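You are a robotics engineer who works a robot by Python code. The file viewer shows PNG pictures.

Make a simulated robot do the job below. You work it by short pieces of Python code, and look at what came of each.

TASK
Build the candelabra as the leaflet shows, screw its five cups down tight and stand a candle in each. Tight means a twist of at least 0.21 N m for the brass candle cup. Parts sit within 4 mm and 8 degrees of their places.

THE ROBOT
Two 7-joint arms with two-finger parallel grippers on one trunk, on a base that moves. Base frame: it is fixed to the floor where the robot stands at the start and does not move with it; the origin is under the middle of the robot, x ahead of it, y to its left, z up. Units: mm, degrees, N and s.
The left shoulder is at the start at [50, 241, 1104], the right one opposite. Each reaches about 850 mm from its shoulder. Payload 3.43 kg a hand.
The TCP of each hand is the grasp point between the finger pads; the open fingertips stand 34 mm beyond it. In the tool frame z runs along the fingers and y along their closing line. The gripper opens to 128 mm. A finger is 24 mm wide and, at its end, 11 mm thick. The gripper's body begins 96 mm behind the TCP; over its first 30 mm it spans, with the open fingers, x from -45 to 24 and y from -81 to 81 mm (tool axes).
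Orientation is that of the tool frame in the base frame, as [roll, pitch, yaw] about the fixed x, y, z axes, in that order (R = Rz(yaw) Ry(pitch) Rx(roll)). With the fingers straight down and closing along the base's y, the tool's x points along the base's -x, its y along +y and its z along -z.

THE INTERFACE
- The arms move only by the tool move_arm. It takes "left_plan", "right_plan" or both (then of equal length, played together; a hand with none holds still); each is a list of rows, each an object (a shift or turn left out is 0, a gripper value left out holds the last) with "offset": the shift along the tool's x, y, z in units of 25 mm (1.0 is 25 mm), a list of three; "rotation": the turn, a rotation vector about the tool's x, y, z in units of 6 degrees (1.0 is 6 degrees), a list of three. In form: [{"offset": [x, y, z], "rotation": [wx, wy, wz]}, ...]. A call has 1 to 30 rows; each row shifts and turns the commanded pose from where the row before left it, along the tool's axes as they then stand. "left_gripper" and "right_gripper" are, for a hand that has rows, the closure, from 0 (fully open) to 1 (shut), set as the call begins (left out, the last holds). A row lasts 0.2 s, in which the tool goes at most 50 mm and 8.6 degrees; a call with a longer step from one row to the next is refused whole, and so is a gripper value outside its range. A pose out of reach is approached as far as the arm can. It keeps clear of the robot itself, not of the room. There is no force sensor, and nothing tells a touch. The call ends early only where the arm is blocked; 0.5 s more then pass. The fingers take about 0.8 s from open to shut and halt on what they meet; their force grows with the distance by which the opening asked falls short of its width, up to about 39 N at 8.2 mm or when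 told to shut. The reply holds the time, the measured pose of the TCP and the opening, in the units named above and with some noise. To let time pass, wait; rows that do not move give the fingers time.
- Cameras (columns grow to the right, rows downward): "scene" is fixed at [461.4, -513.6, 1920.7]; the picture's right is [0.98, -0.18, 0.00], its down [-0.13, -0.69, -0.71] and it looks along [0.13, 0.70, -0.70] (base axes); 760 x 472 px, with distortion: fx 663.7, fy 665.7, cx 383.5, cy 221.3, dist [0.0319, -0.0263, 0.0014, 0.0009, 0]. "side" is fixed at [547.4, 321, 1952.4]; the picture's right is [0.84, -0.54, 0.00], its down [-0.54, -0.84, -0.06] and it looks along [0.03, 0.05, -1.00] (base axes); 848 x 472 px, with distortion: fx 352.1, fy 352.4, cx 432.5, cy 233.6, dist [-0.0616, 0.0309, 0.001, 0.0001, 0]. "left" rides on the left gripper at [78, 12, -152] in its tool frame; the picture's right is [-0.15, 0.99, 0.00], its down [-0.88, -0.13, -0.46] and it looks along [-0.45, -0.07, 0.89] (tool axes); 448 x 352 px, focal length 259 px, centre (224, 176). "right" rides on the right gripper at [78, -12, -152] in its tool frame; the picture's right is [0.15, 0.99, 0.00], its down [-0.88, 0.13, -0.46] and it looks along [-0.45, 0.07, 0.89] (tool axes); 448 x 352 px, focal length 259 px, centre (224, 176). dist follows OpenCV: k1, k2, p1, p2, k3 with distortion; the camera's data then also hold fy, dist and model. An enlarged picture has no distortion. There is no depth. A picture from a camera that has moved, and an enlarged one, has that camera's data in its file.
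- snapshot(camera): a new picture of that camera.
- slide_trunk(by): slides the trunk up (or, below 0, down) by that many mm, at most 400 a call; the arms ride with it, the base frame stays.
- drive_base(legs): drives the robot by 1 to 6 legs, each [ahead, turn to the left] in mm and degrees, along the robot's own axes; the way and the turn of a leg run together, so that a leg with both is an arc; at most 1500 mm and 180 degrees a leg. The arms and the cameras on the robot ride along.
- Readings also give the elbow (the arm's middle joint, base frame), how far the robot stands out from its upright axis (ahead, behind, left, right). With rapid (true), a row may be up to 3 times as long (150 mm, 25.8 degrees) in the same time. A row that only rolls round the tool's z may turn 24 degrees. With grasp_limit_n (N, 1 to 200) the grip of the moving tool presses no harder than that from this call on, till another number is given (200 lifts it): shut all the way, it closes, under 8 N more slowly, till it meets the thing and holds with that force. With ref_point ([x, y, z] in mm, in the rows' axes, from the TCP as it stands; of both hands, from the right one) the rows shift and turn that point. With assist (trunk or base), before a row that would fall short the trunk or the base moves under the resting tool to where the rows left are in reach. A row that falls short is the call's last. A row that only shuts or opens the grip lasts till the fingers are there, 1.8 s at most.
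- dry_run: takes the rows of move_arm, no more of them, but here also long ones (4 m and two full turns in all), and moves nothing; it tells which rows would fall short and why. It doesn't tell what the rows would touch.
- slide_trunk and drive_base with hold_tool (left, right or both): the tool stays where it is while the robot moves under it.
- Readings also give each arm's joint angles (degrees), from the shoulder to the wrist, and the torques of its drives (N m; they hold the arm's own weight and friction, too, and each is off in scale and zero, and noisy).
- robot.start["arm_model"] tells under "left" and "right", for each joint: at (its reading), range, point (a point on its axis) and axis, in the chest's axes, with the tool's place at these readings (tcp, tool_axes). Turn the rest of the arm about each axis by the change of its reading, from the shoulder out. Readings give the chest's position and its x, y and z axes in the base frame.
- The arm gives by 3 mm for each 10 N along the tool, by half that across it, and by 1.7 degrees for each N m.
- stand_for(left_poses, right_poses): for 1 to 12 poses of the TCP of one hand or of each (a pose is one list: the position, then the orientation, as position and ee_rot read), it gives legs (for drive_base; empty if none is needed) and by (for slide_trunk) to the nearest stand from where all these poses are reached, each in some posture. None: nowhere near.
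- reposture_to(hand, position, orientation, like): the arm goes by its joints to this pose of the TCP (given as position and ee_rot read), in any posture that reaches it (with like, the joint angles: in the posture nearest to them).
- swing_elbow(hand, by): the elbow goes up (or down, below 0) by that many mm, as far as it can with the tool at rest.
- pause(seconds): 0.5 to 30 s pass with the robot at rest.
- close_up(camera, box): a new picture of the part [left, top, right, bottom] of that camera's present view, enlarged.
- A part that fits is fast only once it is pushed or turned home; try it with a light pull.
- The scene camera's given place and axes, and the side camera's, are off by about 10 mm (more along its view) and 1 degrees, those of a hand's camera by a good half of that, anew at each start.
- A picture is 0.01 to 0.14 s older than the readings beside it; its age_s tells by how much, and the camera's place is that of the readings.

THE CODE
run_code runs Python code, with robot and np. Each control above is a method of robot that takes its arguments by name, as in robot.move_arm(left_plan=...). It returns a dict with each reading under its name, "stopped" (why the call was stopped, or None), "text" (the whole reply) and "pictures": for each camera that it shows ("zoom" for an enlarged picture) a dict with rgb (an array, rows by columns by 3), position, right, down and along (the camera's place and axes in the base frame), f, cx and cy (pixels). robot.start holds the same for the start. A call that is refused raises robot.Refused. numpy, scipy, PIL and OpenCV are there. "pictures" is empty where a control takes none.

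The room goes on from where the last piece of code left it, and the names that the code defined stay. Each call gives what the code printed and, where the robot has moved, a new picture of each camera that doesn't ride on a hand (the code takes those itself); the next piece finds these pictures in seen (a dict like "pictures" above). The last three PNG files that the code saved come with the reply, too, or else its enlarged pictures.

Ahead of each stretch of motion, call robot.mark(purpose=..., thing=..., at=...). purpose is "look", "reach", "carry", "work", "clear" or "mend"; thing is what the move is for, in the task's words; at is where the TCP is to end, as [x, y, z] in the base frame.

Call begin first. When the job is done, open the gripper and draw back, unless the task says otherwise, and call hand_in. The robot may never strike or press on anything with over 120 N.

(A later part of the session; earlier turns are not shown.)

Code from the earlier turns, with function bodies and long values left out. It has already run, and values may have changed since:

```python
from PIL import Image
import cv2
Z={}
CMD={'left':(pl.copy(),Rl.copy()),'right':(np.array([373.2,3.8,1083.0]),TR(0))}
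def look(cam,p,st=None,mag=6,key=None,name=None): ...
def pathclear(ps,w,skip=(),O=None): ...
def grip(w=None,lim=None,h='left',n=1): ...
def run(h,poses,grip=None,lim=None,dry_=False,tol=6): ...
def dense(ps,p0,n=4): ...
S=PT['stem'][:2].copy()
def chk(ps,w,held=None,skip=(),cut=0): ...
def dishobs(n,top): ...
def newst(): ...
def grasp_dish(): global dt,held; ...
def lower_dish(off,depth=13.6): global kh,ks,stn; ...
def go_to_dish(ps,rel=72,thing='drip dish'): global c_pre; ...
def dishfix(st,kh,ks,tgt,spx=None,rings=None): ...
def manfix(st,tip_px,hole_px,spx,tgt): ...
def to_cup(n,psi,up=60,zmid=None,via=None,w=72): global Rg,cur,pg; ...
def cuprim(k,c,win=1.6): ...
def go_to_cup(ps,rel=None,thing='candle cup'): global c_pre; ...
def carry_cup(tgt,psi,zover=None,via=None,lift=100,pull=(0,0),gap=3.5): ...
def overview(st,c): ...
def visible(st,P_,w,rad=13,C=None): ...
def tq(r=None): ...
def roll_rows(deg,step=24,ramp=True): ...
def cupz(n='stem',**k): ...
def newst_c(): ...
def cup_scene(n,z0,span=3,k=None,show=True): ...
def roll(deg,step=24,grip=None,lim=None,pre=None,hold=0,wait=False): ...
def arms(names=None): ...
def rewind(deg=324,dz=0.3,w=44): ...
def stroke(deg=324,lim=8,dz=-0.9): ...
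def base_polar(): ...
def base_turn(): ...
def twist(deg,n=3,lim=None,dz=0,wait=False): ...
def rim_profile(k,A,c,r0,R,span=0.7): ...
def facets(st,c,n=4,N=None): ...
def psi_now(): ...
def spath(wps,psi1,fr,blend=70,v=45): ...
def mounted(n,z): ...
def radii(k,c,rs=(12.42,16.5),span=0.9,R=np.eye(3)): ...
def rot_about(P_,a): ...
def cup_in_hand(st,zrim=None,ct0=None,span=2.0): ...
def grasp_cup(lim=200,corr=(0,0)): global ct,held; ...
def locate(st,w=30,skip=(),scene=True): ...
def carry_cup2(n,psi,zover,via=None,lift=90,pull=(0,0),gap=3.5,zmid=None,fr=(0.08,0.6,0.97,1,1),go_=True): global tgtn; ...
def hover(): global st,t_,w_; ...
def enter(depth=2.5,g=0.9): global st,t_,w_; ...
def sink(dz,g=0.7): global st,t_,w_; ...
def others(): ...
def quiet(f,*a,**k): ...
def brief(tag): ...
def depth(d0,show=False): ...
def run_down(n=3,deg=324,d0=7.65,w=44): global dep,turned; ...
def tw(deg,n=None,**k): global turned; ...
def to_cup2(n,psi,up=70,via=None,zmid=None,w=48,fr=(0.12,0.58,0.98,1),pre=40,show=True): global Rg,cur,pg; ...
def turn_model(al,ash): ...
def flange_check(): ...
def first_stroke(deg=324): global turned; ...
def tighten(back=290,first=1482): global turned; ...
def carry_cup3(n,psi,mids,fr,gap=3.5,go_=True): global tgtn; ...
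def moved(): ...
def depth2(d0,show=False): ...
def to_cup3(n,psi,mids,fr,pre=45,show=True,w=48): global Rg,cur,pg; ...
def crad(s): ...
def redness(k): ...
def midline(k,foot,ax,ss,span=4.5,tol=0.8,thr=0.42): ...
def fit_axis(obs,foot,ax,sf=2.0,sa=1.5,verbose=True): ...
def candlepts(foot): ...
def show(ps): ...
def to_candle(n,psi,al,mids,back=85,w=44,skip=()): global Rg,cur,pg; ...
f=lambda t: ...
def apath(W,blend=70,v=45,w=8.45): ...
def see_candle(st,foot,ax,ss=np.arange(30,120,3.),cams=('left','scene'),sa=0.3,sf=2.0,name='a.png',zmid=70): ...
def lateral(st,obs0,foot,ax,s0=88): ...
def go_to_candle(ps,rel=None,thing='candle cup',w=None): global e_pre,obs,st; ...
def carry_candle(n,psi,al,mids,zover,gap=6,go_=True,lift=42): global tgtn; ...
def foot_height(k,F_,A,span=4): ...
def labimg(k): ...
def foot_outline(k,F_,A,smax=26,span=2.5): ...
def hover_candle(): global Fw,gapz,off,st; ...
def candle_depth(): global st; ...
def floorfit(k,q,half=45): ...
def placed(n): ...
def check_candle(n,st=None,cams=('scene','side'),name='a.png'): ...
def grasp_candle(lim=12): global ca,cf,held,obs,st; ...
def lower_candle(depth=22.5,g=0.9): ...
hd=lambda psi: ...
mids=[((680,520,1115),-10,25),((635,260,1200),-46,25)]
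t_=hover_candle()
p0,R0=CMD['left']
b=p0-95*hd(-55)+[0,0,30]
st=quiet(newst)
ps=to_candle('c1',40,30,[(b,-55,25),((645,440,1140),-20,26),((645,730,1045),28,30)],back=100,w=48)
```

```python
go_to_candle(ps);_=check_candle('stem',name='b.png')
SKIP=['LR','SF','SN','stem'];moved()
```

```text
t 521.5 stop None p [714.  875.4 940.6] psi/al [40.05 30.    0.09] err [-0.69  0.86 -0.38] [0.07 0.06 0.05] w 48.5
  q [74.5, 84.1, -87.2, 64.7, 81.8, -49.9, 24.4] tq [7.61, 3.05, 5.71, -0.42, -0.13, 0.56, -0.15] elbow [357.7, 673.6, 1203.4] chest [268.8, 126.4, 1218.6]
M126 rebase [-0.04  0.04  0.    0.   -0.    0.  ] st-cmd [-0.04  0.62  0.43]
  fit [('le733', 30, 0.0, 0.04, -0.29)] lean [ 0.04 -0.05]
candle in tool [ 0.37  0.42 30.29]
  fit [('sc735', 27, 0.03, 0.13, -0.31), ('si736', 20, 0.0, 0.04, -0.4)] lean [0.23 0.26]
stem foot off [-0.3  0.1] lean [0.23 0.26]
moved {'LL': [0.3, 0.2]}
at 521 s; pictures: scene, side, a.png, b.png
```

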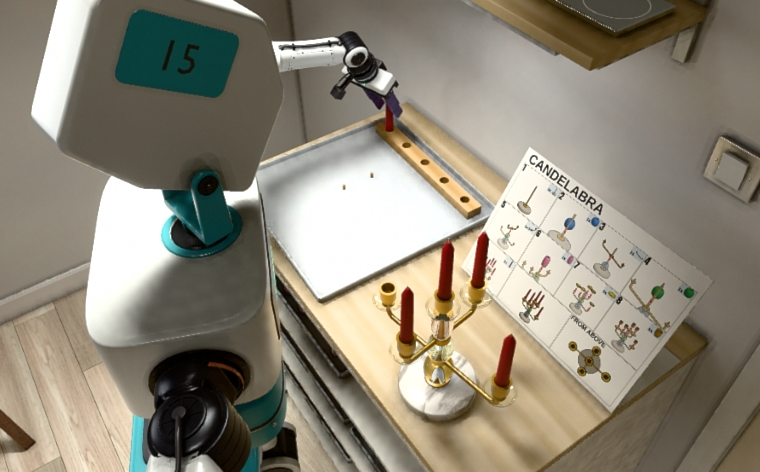

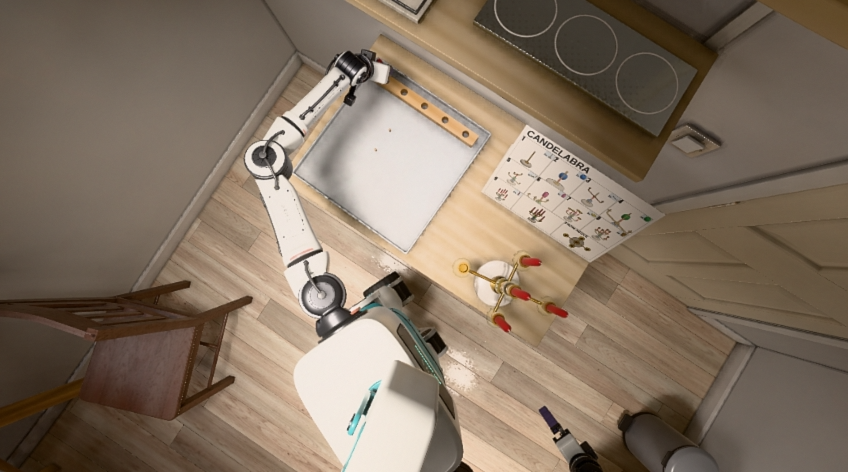

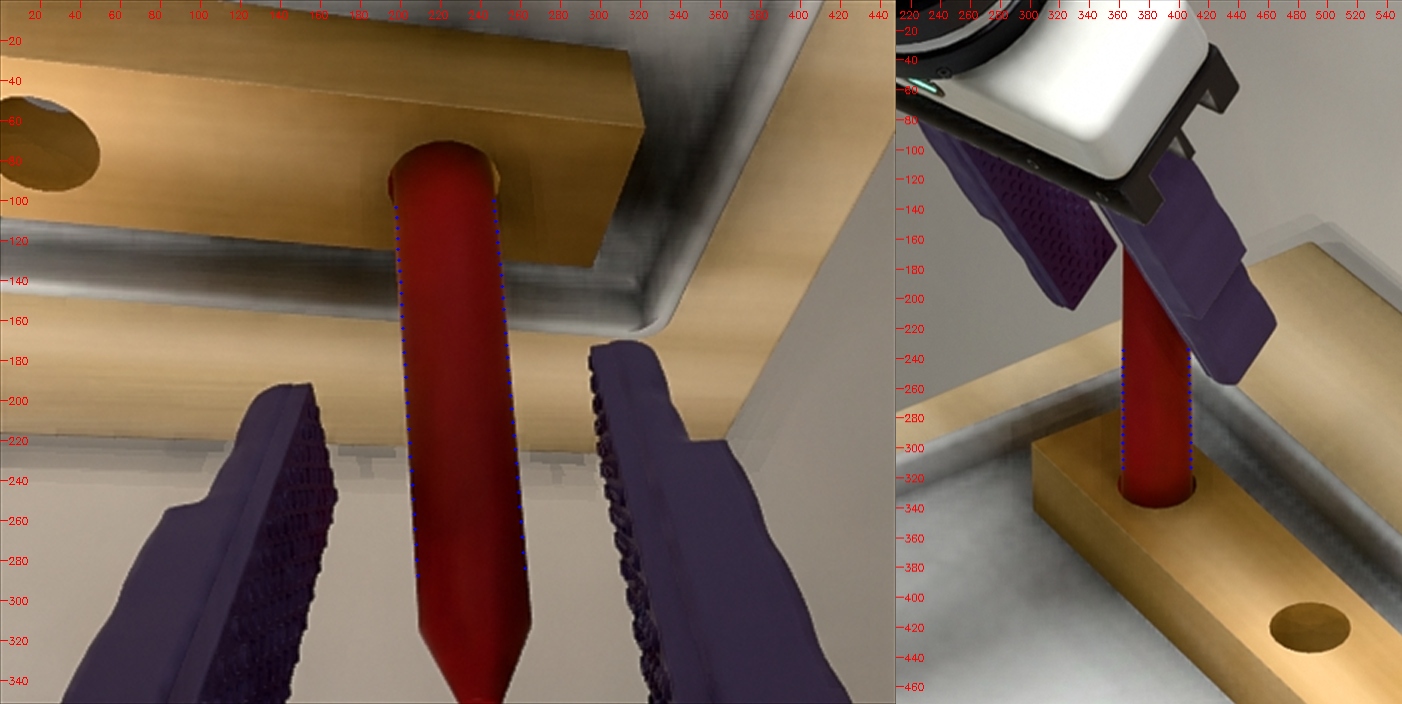

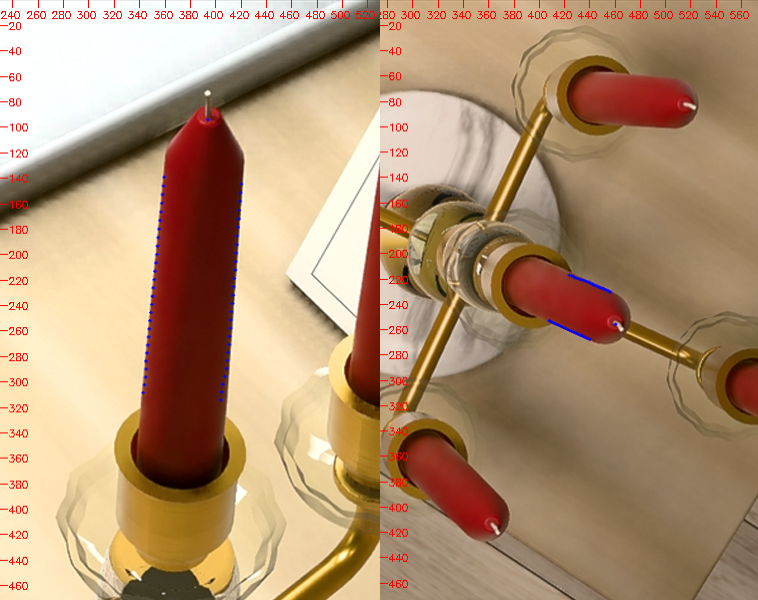

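```python
grasp_candle()
mids=[((690,600,1055),-20,30),((630,370,1105),-68,30)]
carry_candle('LL',-85,30,mids,1116,go_=False)
```

```text
t 522.4 stop None p [724.8 885.1 914. ] psi/al [39.9 30.1 -0. ] err [-1.08  0.69 -0.62] [ 0.06 -0.07 -0.1 ] w 48.5
  q [71.4, 79.6, -87.8, 57.4, 85.2, -46.1, 21.2] tq [8.51, 4.32, 5.28, -0.33, -0.24, 0.52, -0.06] elbow [378.5, 674.0, 1193.7] chest [269.1, 126.5, 1218.3]
  fit [('le738', 30, 0.0, 0.03, -0.26)] lean [ 0.02 -0.03]
before closing [-0.89  0.47 -0.26]
t 525.0 stop None p [724.7 885.  914.1] psi/al [39.9 30.1 -0. ] err [-1.11  0.6  -0.44] [ 0.07 -0.06 -0.11] w 19.0
  q [71.4, 79.7, -87.8, 57.5, 85.1, -46.1, 21.2] tq [8.34, 4.19, 5.24, -0.7, -0.17, 0.47, -0.09] elbow [378.5, 674.0, 1193.7] chest [269.0, 126.5, 1218.3]
foot in tool [42.88 -0.1  74.99] w 19.0
25 rows (285, 552) [(36.6, 'rack', 'fing'), (55.3, 'rim', 'fing'), (56.9, 'cuponLL', 'fing'), (68.0, 'dishC', 'fing')] [(21.3, 'cuponLL'), (46.4, 'long'), (46.7, 'rack'), (48.9, 'dishLL')] every row is in reach (array([ 63.,  51., -44., 132., 100., -90., -10.]), np.float64(0.0))
[([726.0, 884.0, 923.0], 40.0, 30.0, 552), ([726.0, 884.0, 937.0], 40.0, 30.0, 550), ([726.0, 884.0, 953.0], 40.0, 30.0, 548), ([725.0, 880.0, 980.0], 40.0, 30.0, 542), ([721.0, 850.0, 995.0], 33.0, 30.0, 519), ([716.0, 810.0, 1004.0], 24.0, 30.0, 492), ([712.0, 771.0, 1014.0], 16.0, 30.0, 467), ([707.0, 732.0, 1023.0], 8.0, 30.0, 444), ([702.0, 693.0, 1033.0], -0.0, 30.0, 423), ([697.0, 654.0, 1042.0], -9.0, 30.0, 404), ([691.0, 615.0, 1051.0], -17.0, 30.0, 387), ([683.0, 575.0, 1060.0], -25.0, 30.0, 370), ([673.0, 535.0, 1069.0], -34.0, 30.0, 353), ([663.0, 496.0, 1078.0], -42.0, 30.0, 338), ([652.0, 456.0, 1086.0], -50.0, 30.0, 325), ([642.0, 416.0, 1095.0], -58.0, 30.0, 315), ([632.0, 378.0, 1102.0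], -66.0, 30.0, 308), ([624.0, 345.0, 1107.0], -71.0, 30.0, 301), ([617.0, 312.0, 1110.0], -76.0, 30.0, 296), ([609.0, 278.0, 1113.0], -80.0, 30.0, 293), ([602.0, 248.0, 1115.0], -84.0, 30.0, 294), ([601.0, 242.0, 1100.0], -85.0, 30.0, 290), ([601.0, 242.0, 1090.0], -85.0, 30.0, 287), ([601.0, 242.0, 1083.0], -85.0, 30.0, 285), ([601.0, 242.0, 1083.0], -85.0, 30.0, 285)]
at 525 s; pictures: scene, side, a.png
```

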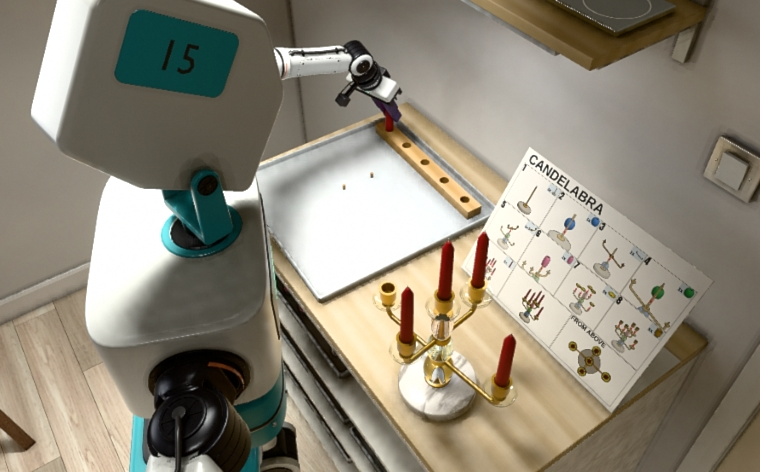

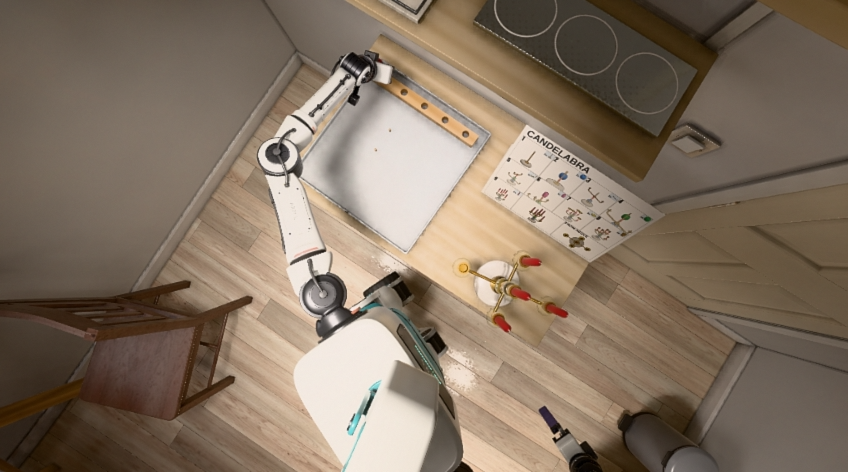

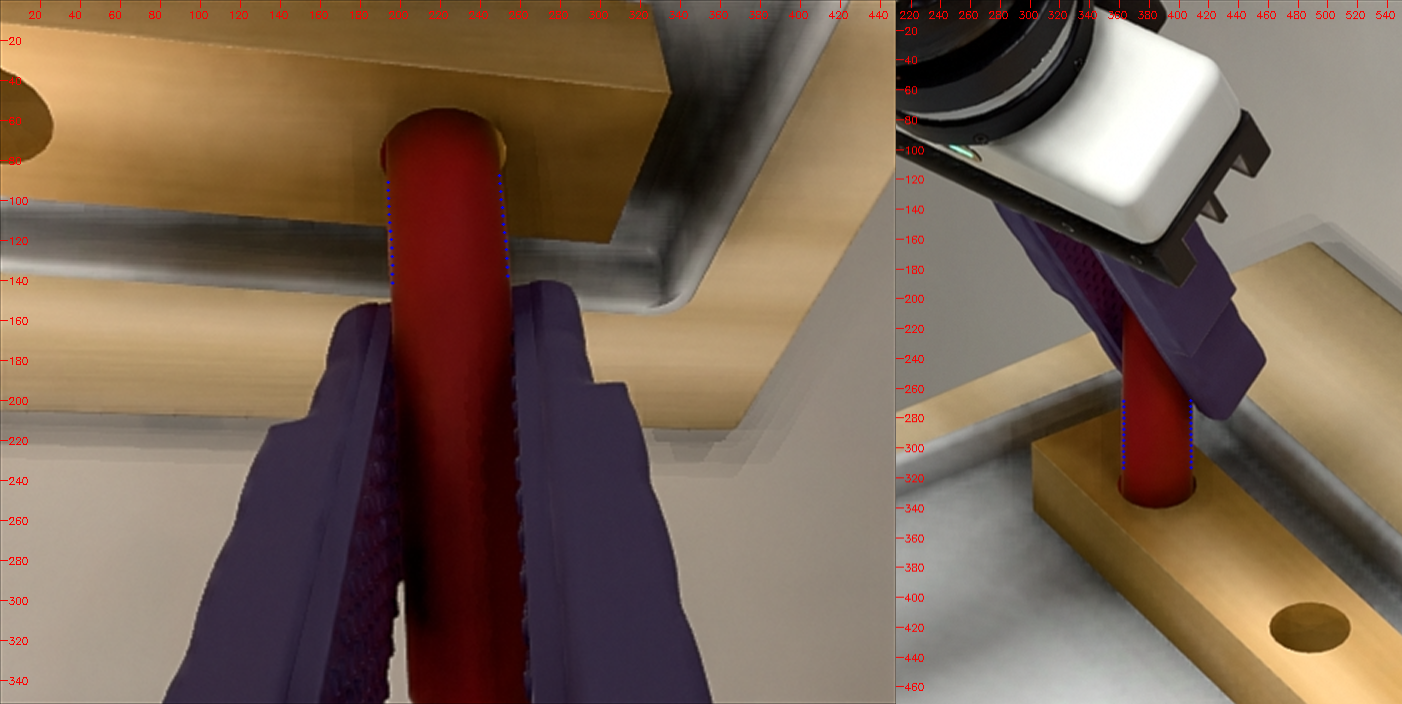

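```python
carry_candle('LL',-85,30,mids,1116)
t_=hover_candle()
```

```text
25 rows (285, 552) [(36.6, 'rack', 'fing'), (55.3, 'rim', 'fing'), (56.9, 'cuponLL', 'fing'), (68.0, 'dishC', 'fing')] [(21.3, 'cuponLL'), (46.4, 'long'), (46.7, 'rack'), (48.9, 'dishLL')] every row is in reach (array([ 63.,  51., -44., 132., 100., -90., -10.]), np.float64(0.0))
t 530.1 stop None p [ 599.6  242.4 1083.7] psi/al [-85.15  30.2   -0.26] err [-1.22  0.2   0.39] [-0.22  0.24 -0.15] w 19.0
  q [92.9, 60.9, -78.3, 132.0, 108.4, -70.4, -14.9] tq [9.38, -0.62, 5.53, -0.67, 0.12, 0.55, -0.15] elbow [475.1, 633.2, 1235.9] chest [269.3, 125.9, 1221.5]
   le743 score 0.90 shift -0.35 0.25 dr -0.1
   sc742 score 0.78 shift 0.65 1.00 dr -0.1
fix [-0.59  0.08  0.53  0.    0.01 -0.  ] res [[-0.03, 0.01], [-0.01, -0.0], [-0.03, 0.02]]
scene sees cup at [0.35 0.1 ] foot in tool [42.67  0.25 74.56] 
off [-1.48 -0.19] gap 7.02 axis lean [0.11 0.12]
at 530 s; pictures: scene, side, b.png, a.png
```

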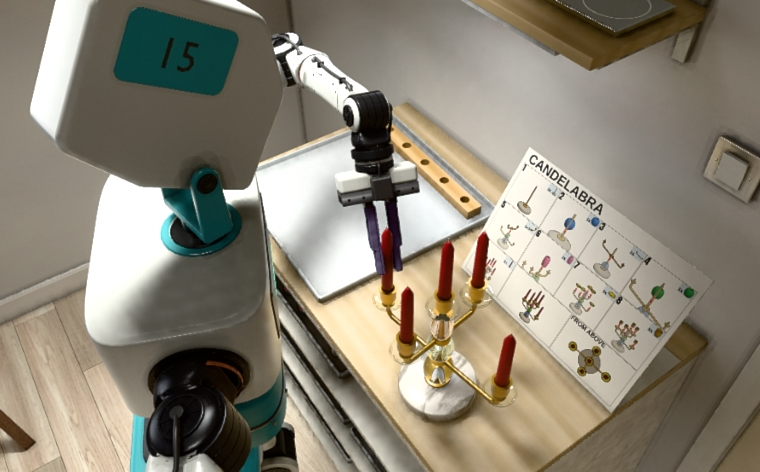

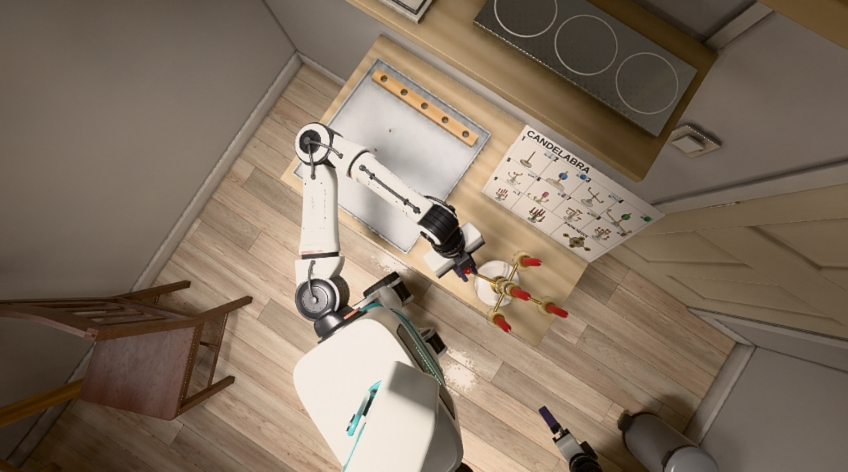

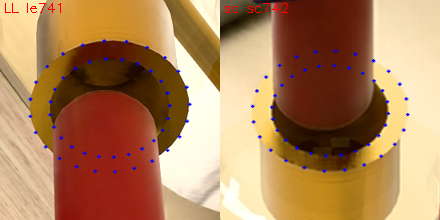

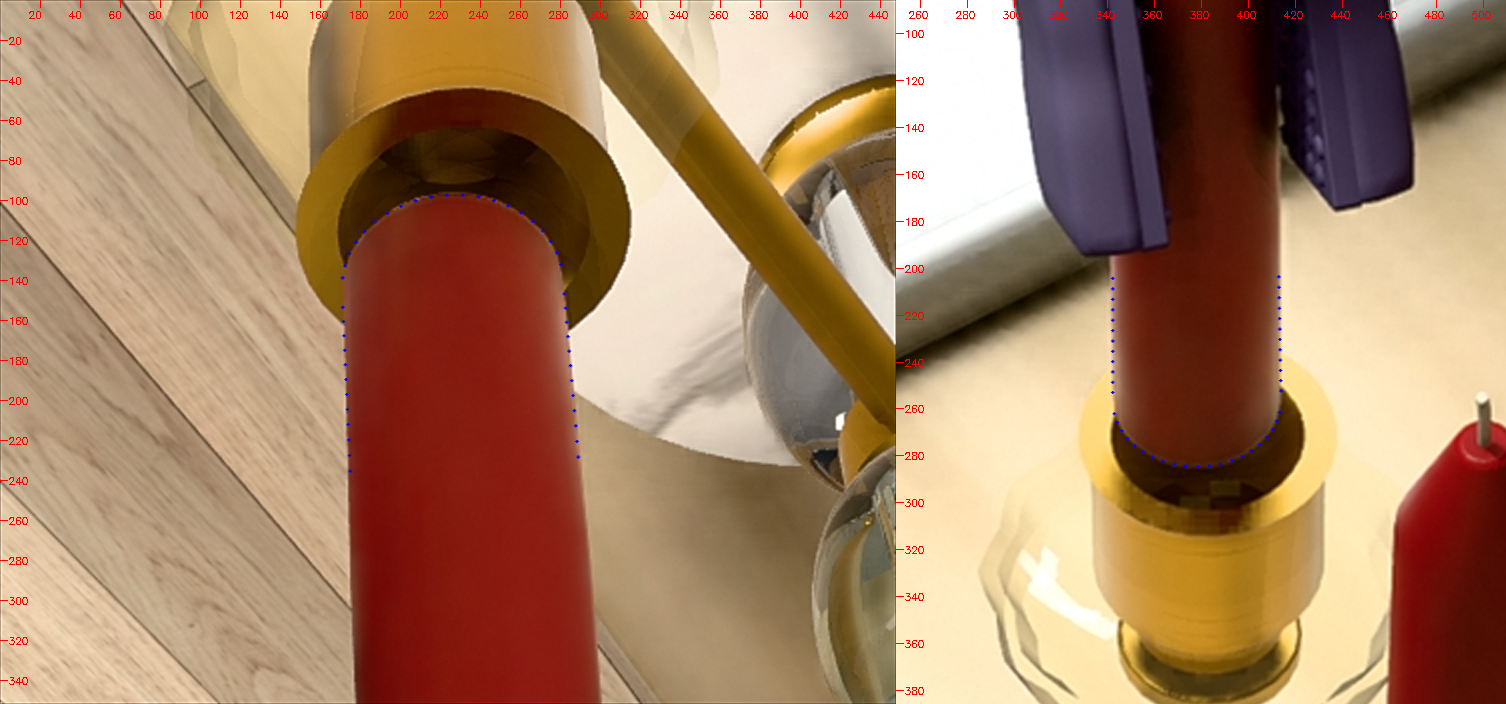

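```python
cf=t_.copy();print(tq())
lower_candle(22.0);candle_depth()
```

```text
[ 9.38 -0.62  5.53 -0.67  0.12  0.55 -0.15]
t 531.4 stop None p [ 600.8  240.8 1057.5] psi/al [-85.2  30.3  -0. ] err [-1.17 -1.62  3.11] [-0.28 -0.02 -0.19] w 19.0
  q [89.3, 61.5, -80.3, 132.7, 104.0, -67.7, -16.0] tq [6.68, -0.53, 3.39, 0.12, -0.24, 0.01, -0.06] elbow [470.1, 638.6, 1221.5] chest [267.2, 125.4, 1221.4]
depth by reading 19.3, by the rim in the hand camera 20.2, lateral -0.56 tq [ 6.68 -0.53  3.39  0.12 -0.24  0.01 -0.06]
at 531 s; pictures: scene, side, a.png
```

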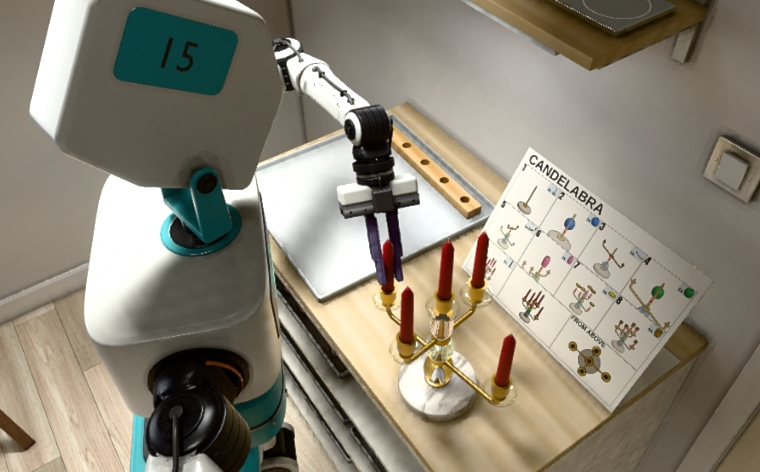

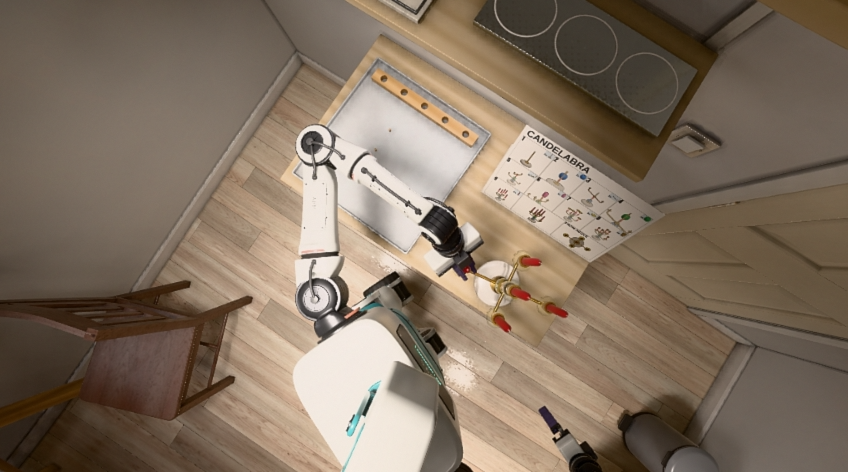

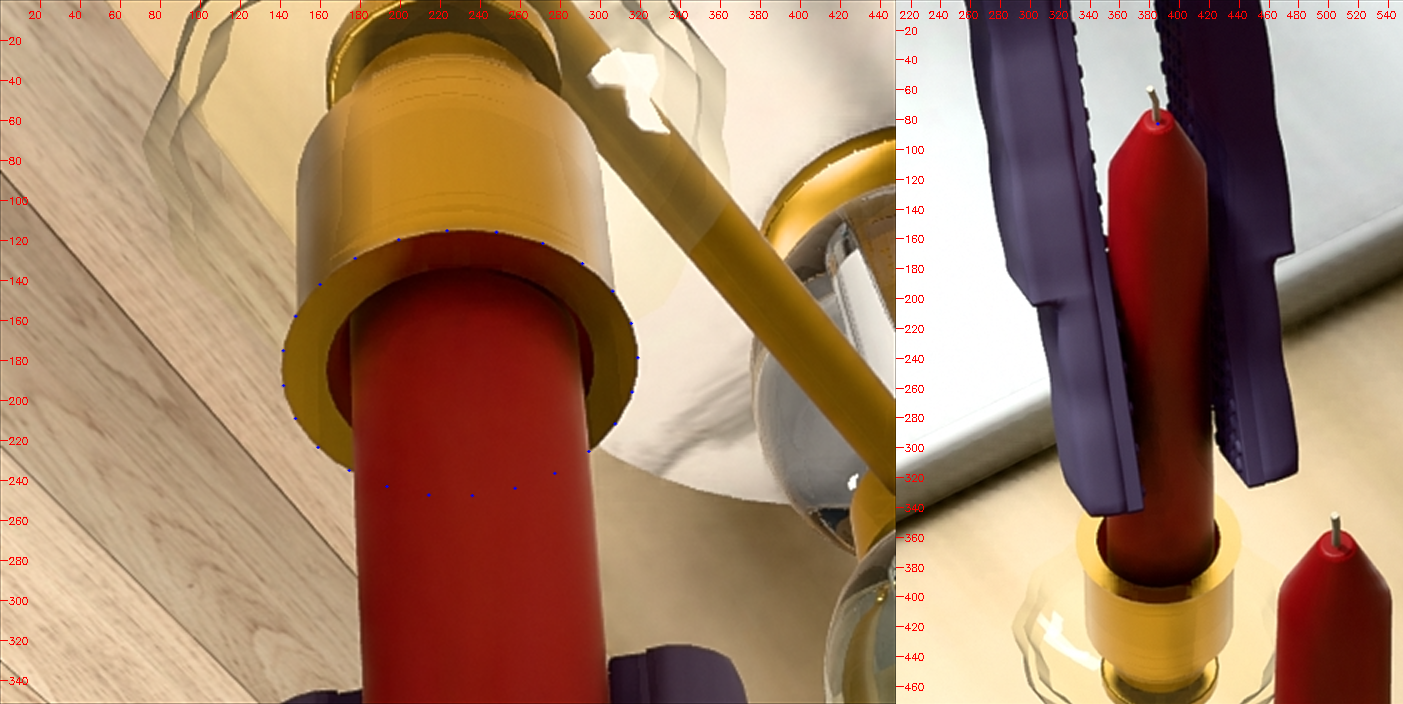

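```python
placed('LL')
p0,R0=CMD['left'];b=p0-90*hd(-85)+[0,0,35];e=np.array([610,460,1120.])
ps=apath([(b,-85,30),(e,-85,30)]);chk(ps,48);print(pathclear(dense(ps,CMD['left']),128))
robot.mark(purpose='clear',thing='candle',at=e.tolist());grip(48)
st=quiet(newst);_=check_candle('LL',st,('left','scene'),name=None)
run('left',ps,grip=0.0)
ims=[check_candle(n,name=None)[0] for n in ('LL','SN','stem','SF','LR')]
Image.fromarray(np.hstack(ims)).save('b.png')
ks=look('scene',np.r_[S,1030],mag=2.3);k2=look('side',np.r_[S,1030],mag=3.2)
Image.fromarray(np.hstack([cv2.resize(Z[ks]['rgb'][:,130:630],None,fx=1.8,fy=1.8,interpolation=cv2.INTER_CUBIC)[:845],cv2.resize(Z[k2]['rgb'][:,170:680],None,fx=1.8,fy=1.8,interpolation=cv2.INTER_CUBIC)[:845]])).save('a.png');base_turn()
```

```text
8 rows (282, 371) [(12.7, 'candleLL', 'fing'), (29.6, 'cuponLL', 'fing'), (56.4, 'dishLL', 'fing'), (57.0, 'long', 'fing')]  every row is in reach
[(41.4, 'candleLL', 'box'), (51.0, 'dishSF', 'fing'), (54.7, 'cuponLL', 'fing'), (64.4, 'cuponSF', 'fing')]
t 532.2 stop None p [ 601.1  241.7 1053.9] psi/al [-85.15  30.3   -0.09] err [-0.87 -0.72 -0.49] [-0.29  0.06 -0.14] w 48.0
  q [89.0, 61.5, -80.5, 132.9, 103.5, -67.4, -15.9] tq [8.93, -0.45, 5.39, -0.16, 0.1, 0.49, -0.1] elbow [472.7, 636.1, 1222.1] chest [267.7, 125.4, 1221.1]
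  fit [('le746', 30, 0.0, 0.06, -0.17), ('sc747', 17, -0.01, 0.05, -0.4)] lean [-0.01 -1.63]
LL foot off [ 0.24 -0.03] lean [-0.01 -1.63]
t 534.2 stop None p [ 610.7  460.2 1120.3] psi/al [-84.85  30.    -0.09] err [0.7 0.2 0.3] [-0.01  0.09  0.15] w 127.8
  q [89.6, 88.2, -68.5, 112.5, 124.3, -93.2, -55.1] tq [6.98, -1.07, 5.78, -0.22, 0.38, 0.22, -0.08] elbow [336.8, 681.6, 1224.2] chest [268.3, 126.0, 1214.2]
  fit [('sc748', 15, 0.01, 0.09, -0.51), ('si749', 0)] lean [ 0.39 -0.08]
LL foot off [-0.12  0.02] lean [ 0.39 -0.08]
  fit [('sc750', 23, 0.01, 0.08, -0.37), ('si751', 17, -0.02, 0.13, -0.36)] lean [ 0.1  -0.45]
SN foot off [-0.31  0.01] lean [ 0.1  -0.45]
  fit [('sc752', 27, 0.03, 0.15, -0.3), ('si753', 19, 0.0, 0.04, -0.39)] lean [0.25 0.26]
stem foot off [-0.33  0.09] lean [0.25 0.26]
  fit [('sc754', 28, 0.03, 0.1, -0.48), ('si755', 17, -0.02, 0.15, -0.52)] lean [ 0.04 -0.44]
SF foot off [-0.71  0.03] lean [ 0.04 -0.44]
  fit [('sc756', 23, 0.02, 0.12, -0.32), ('si757', 19, -0.02, 0.11, -0.46)] lean [-0.11 -0.3 ]
LR foot off [-0.43  0.06] lean [-0.11 -0.3 ]
base turned -0.25 deg (corr 0.99)
at 534 s; pictures: scene, side, b.png, a.png
```

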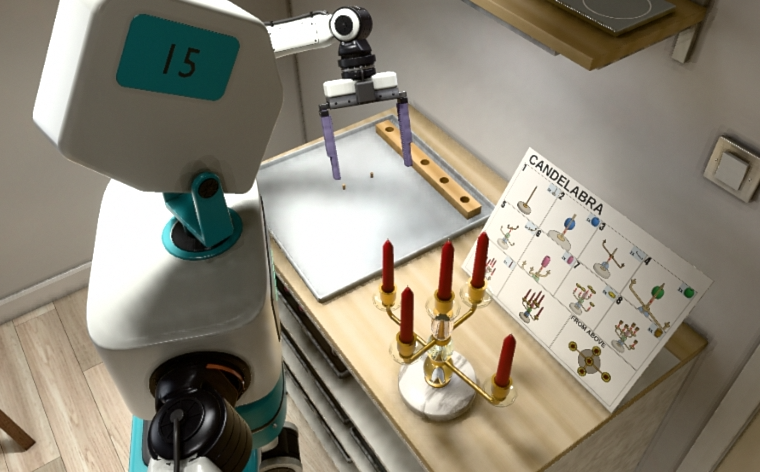

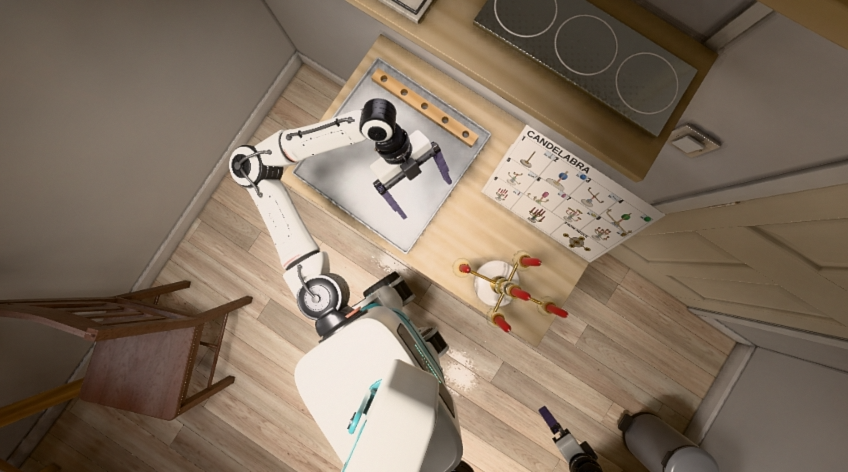

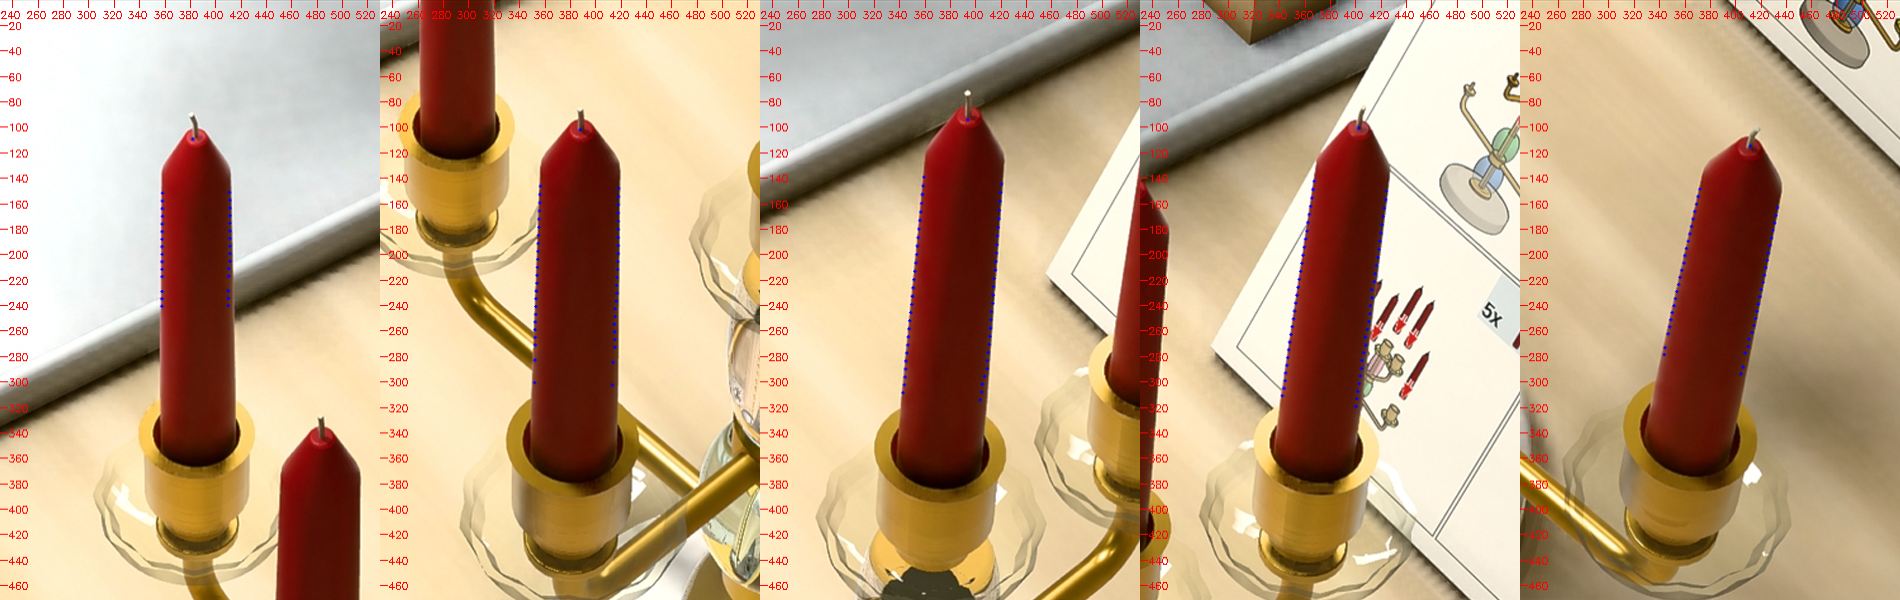

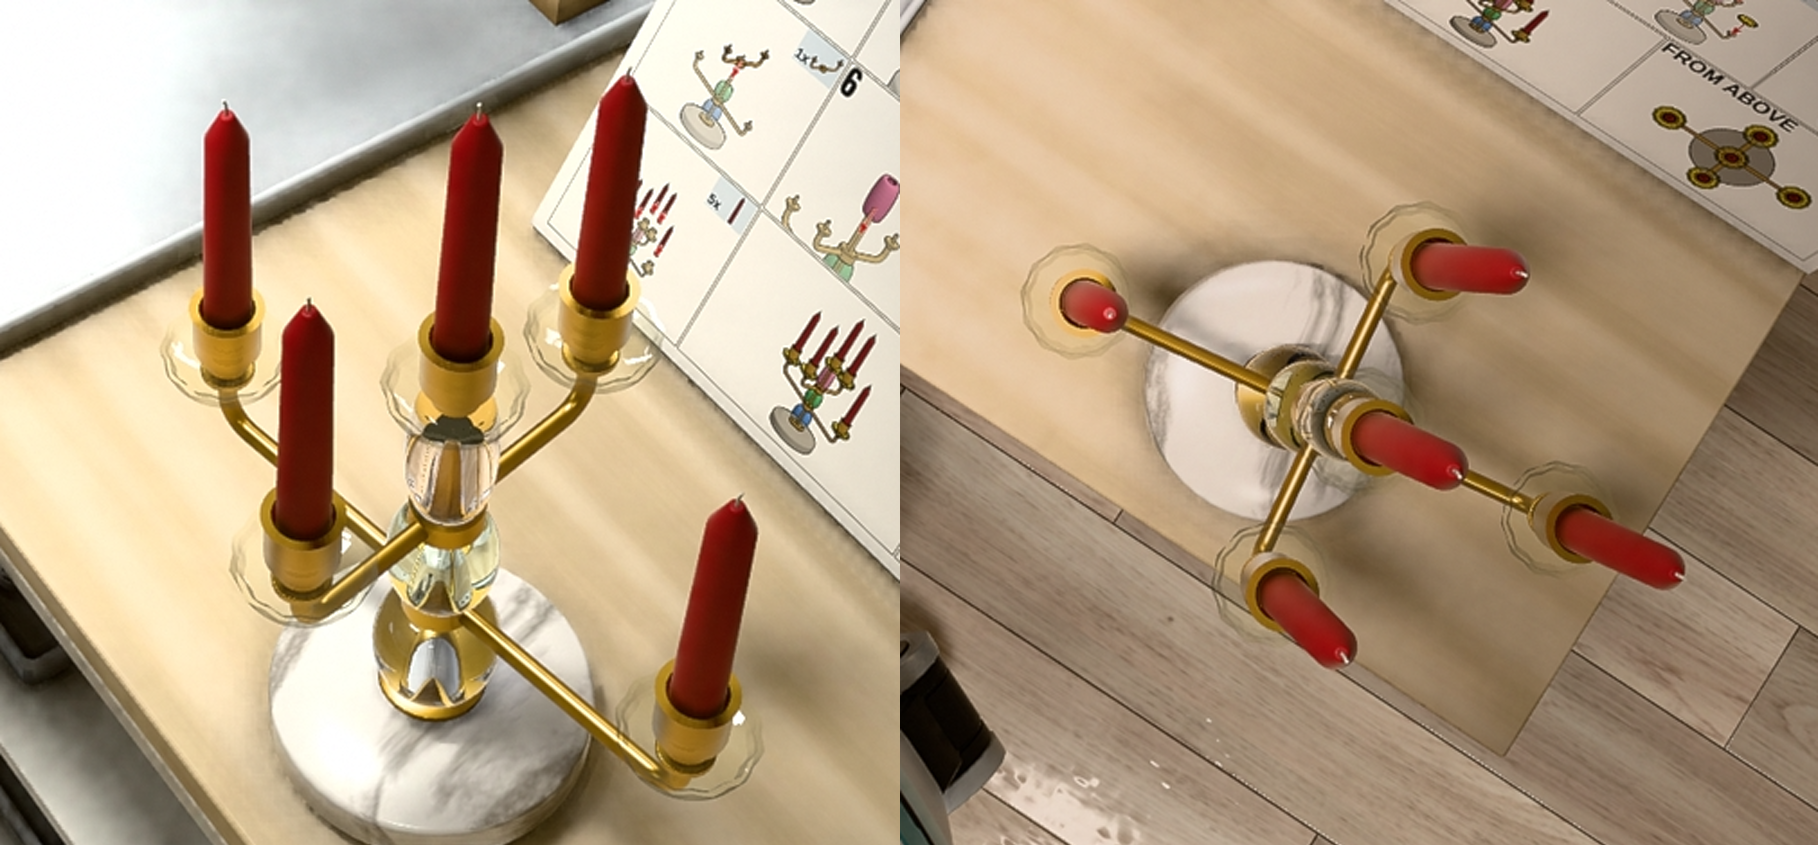

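Request:
hand_in()

```text
Handed in.
```

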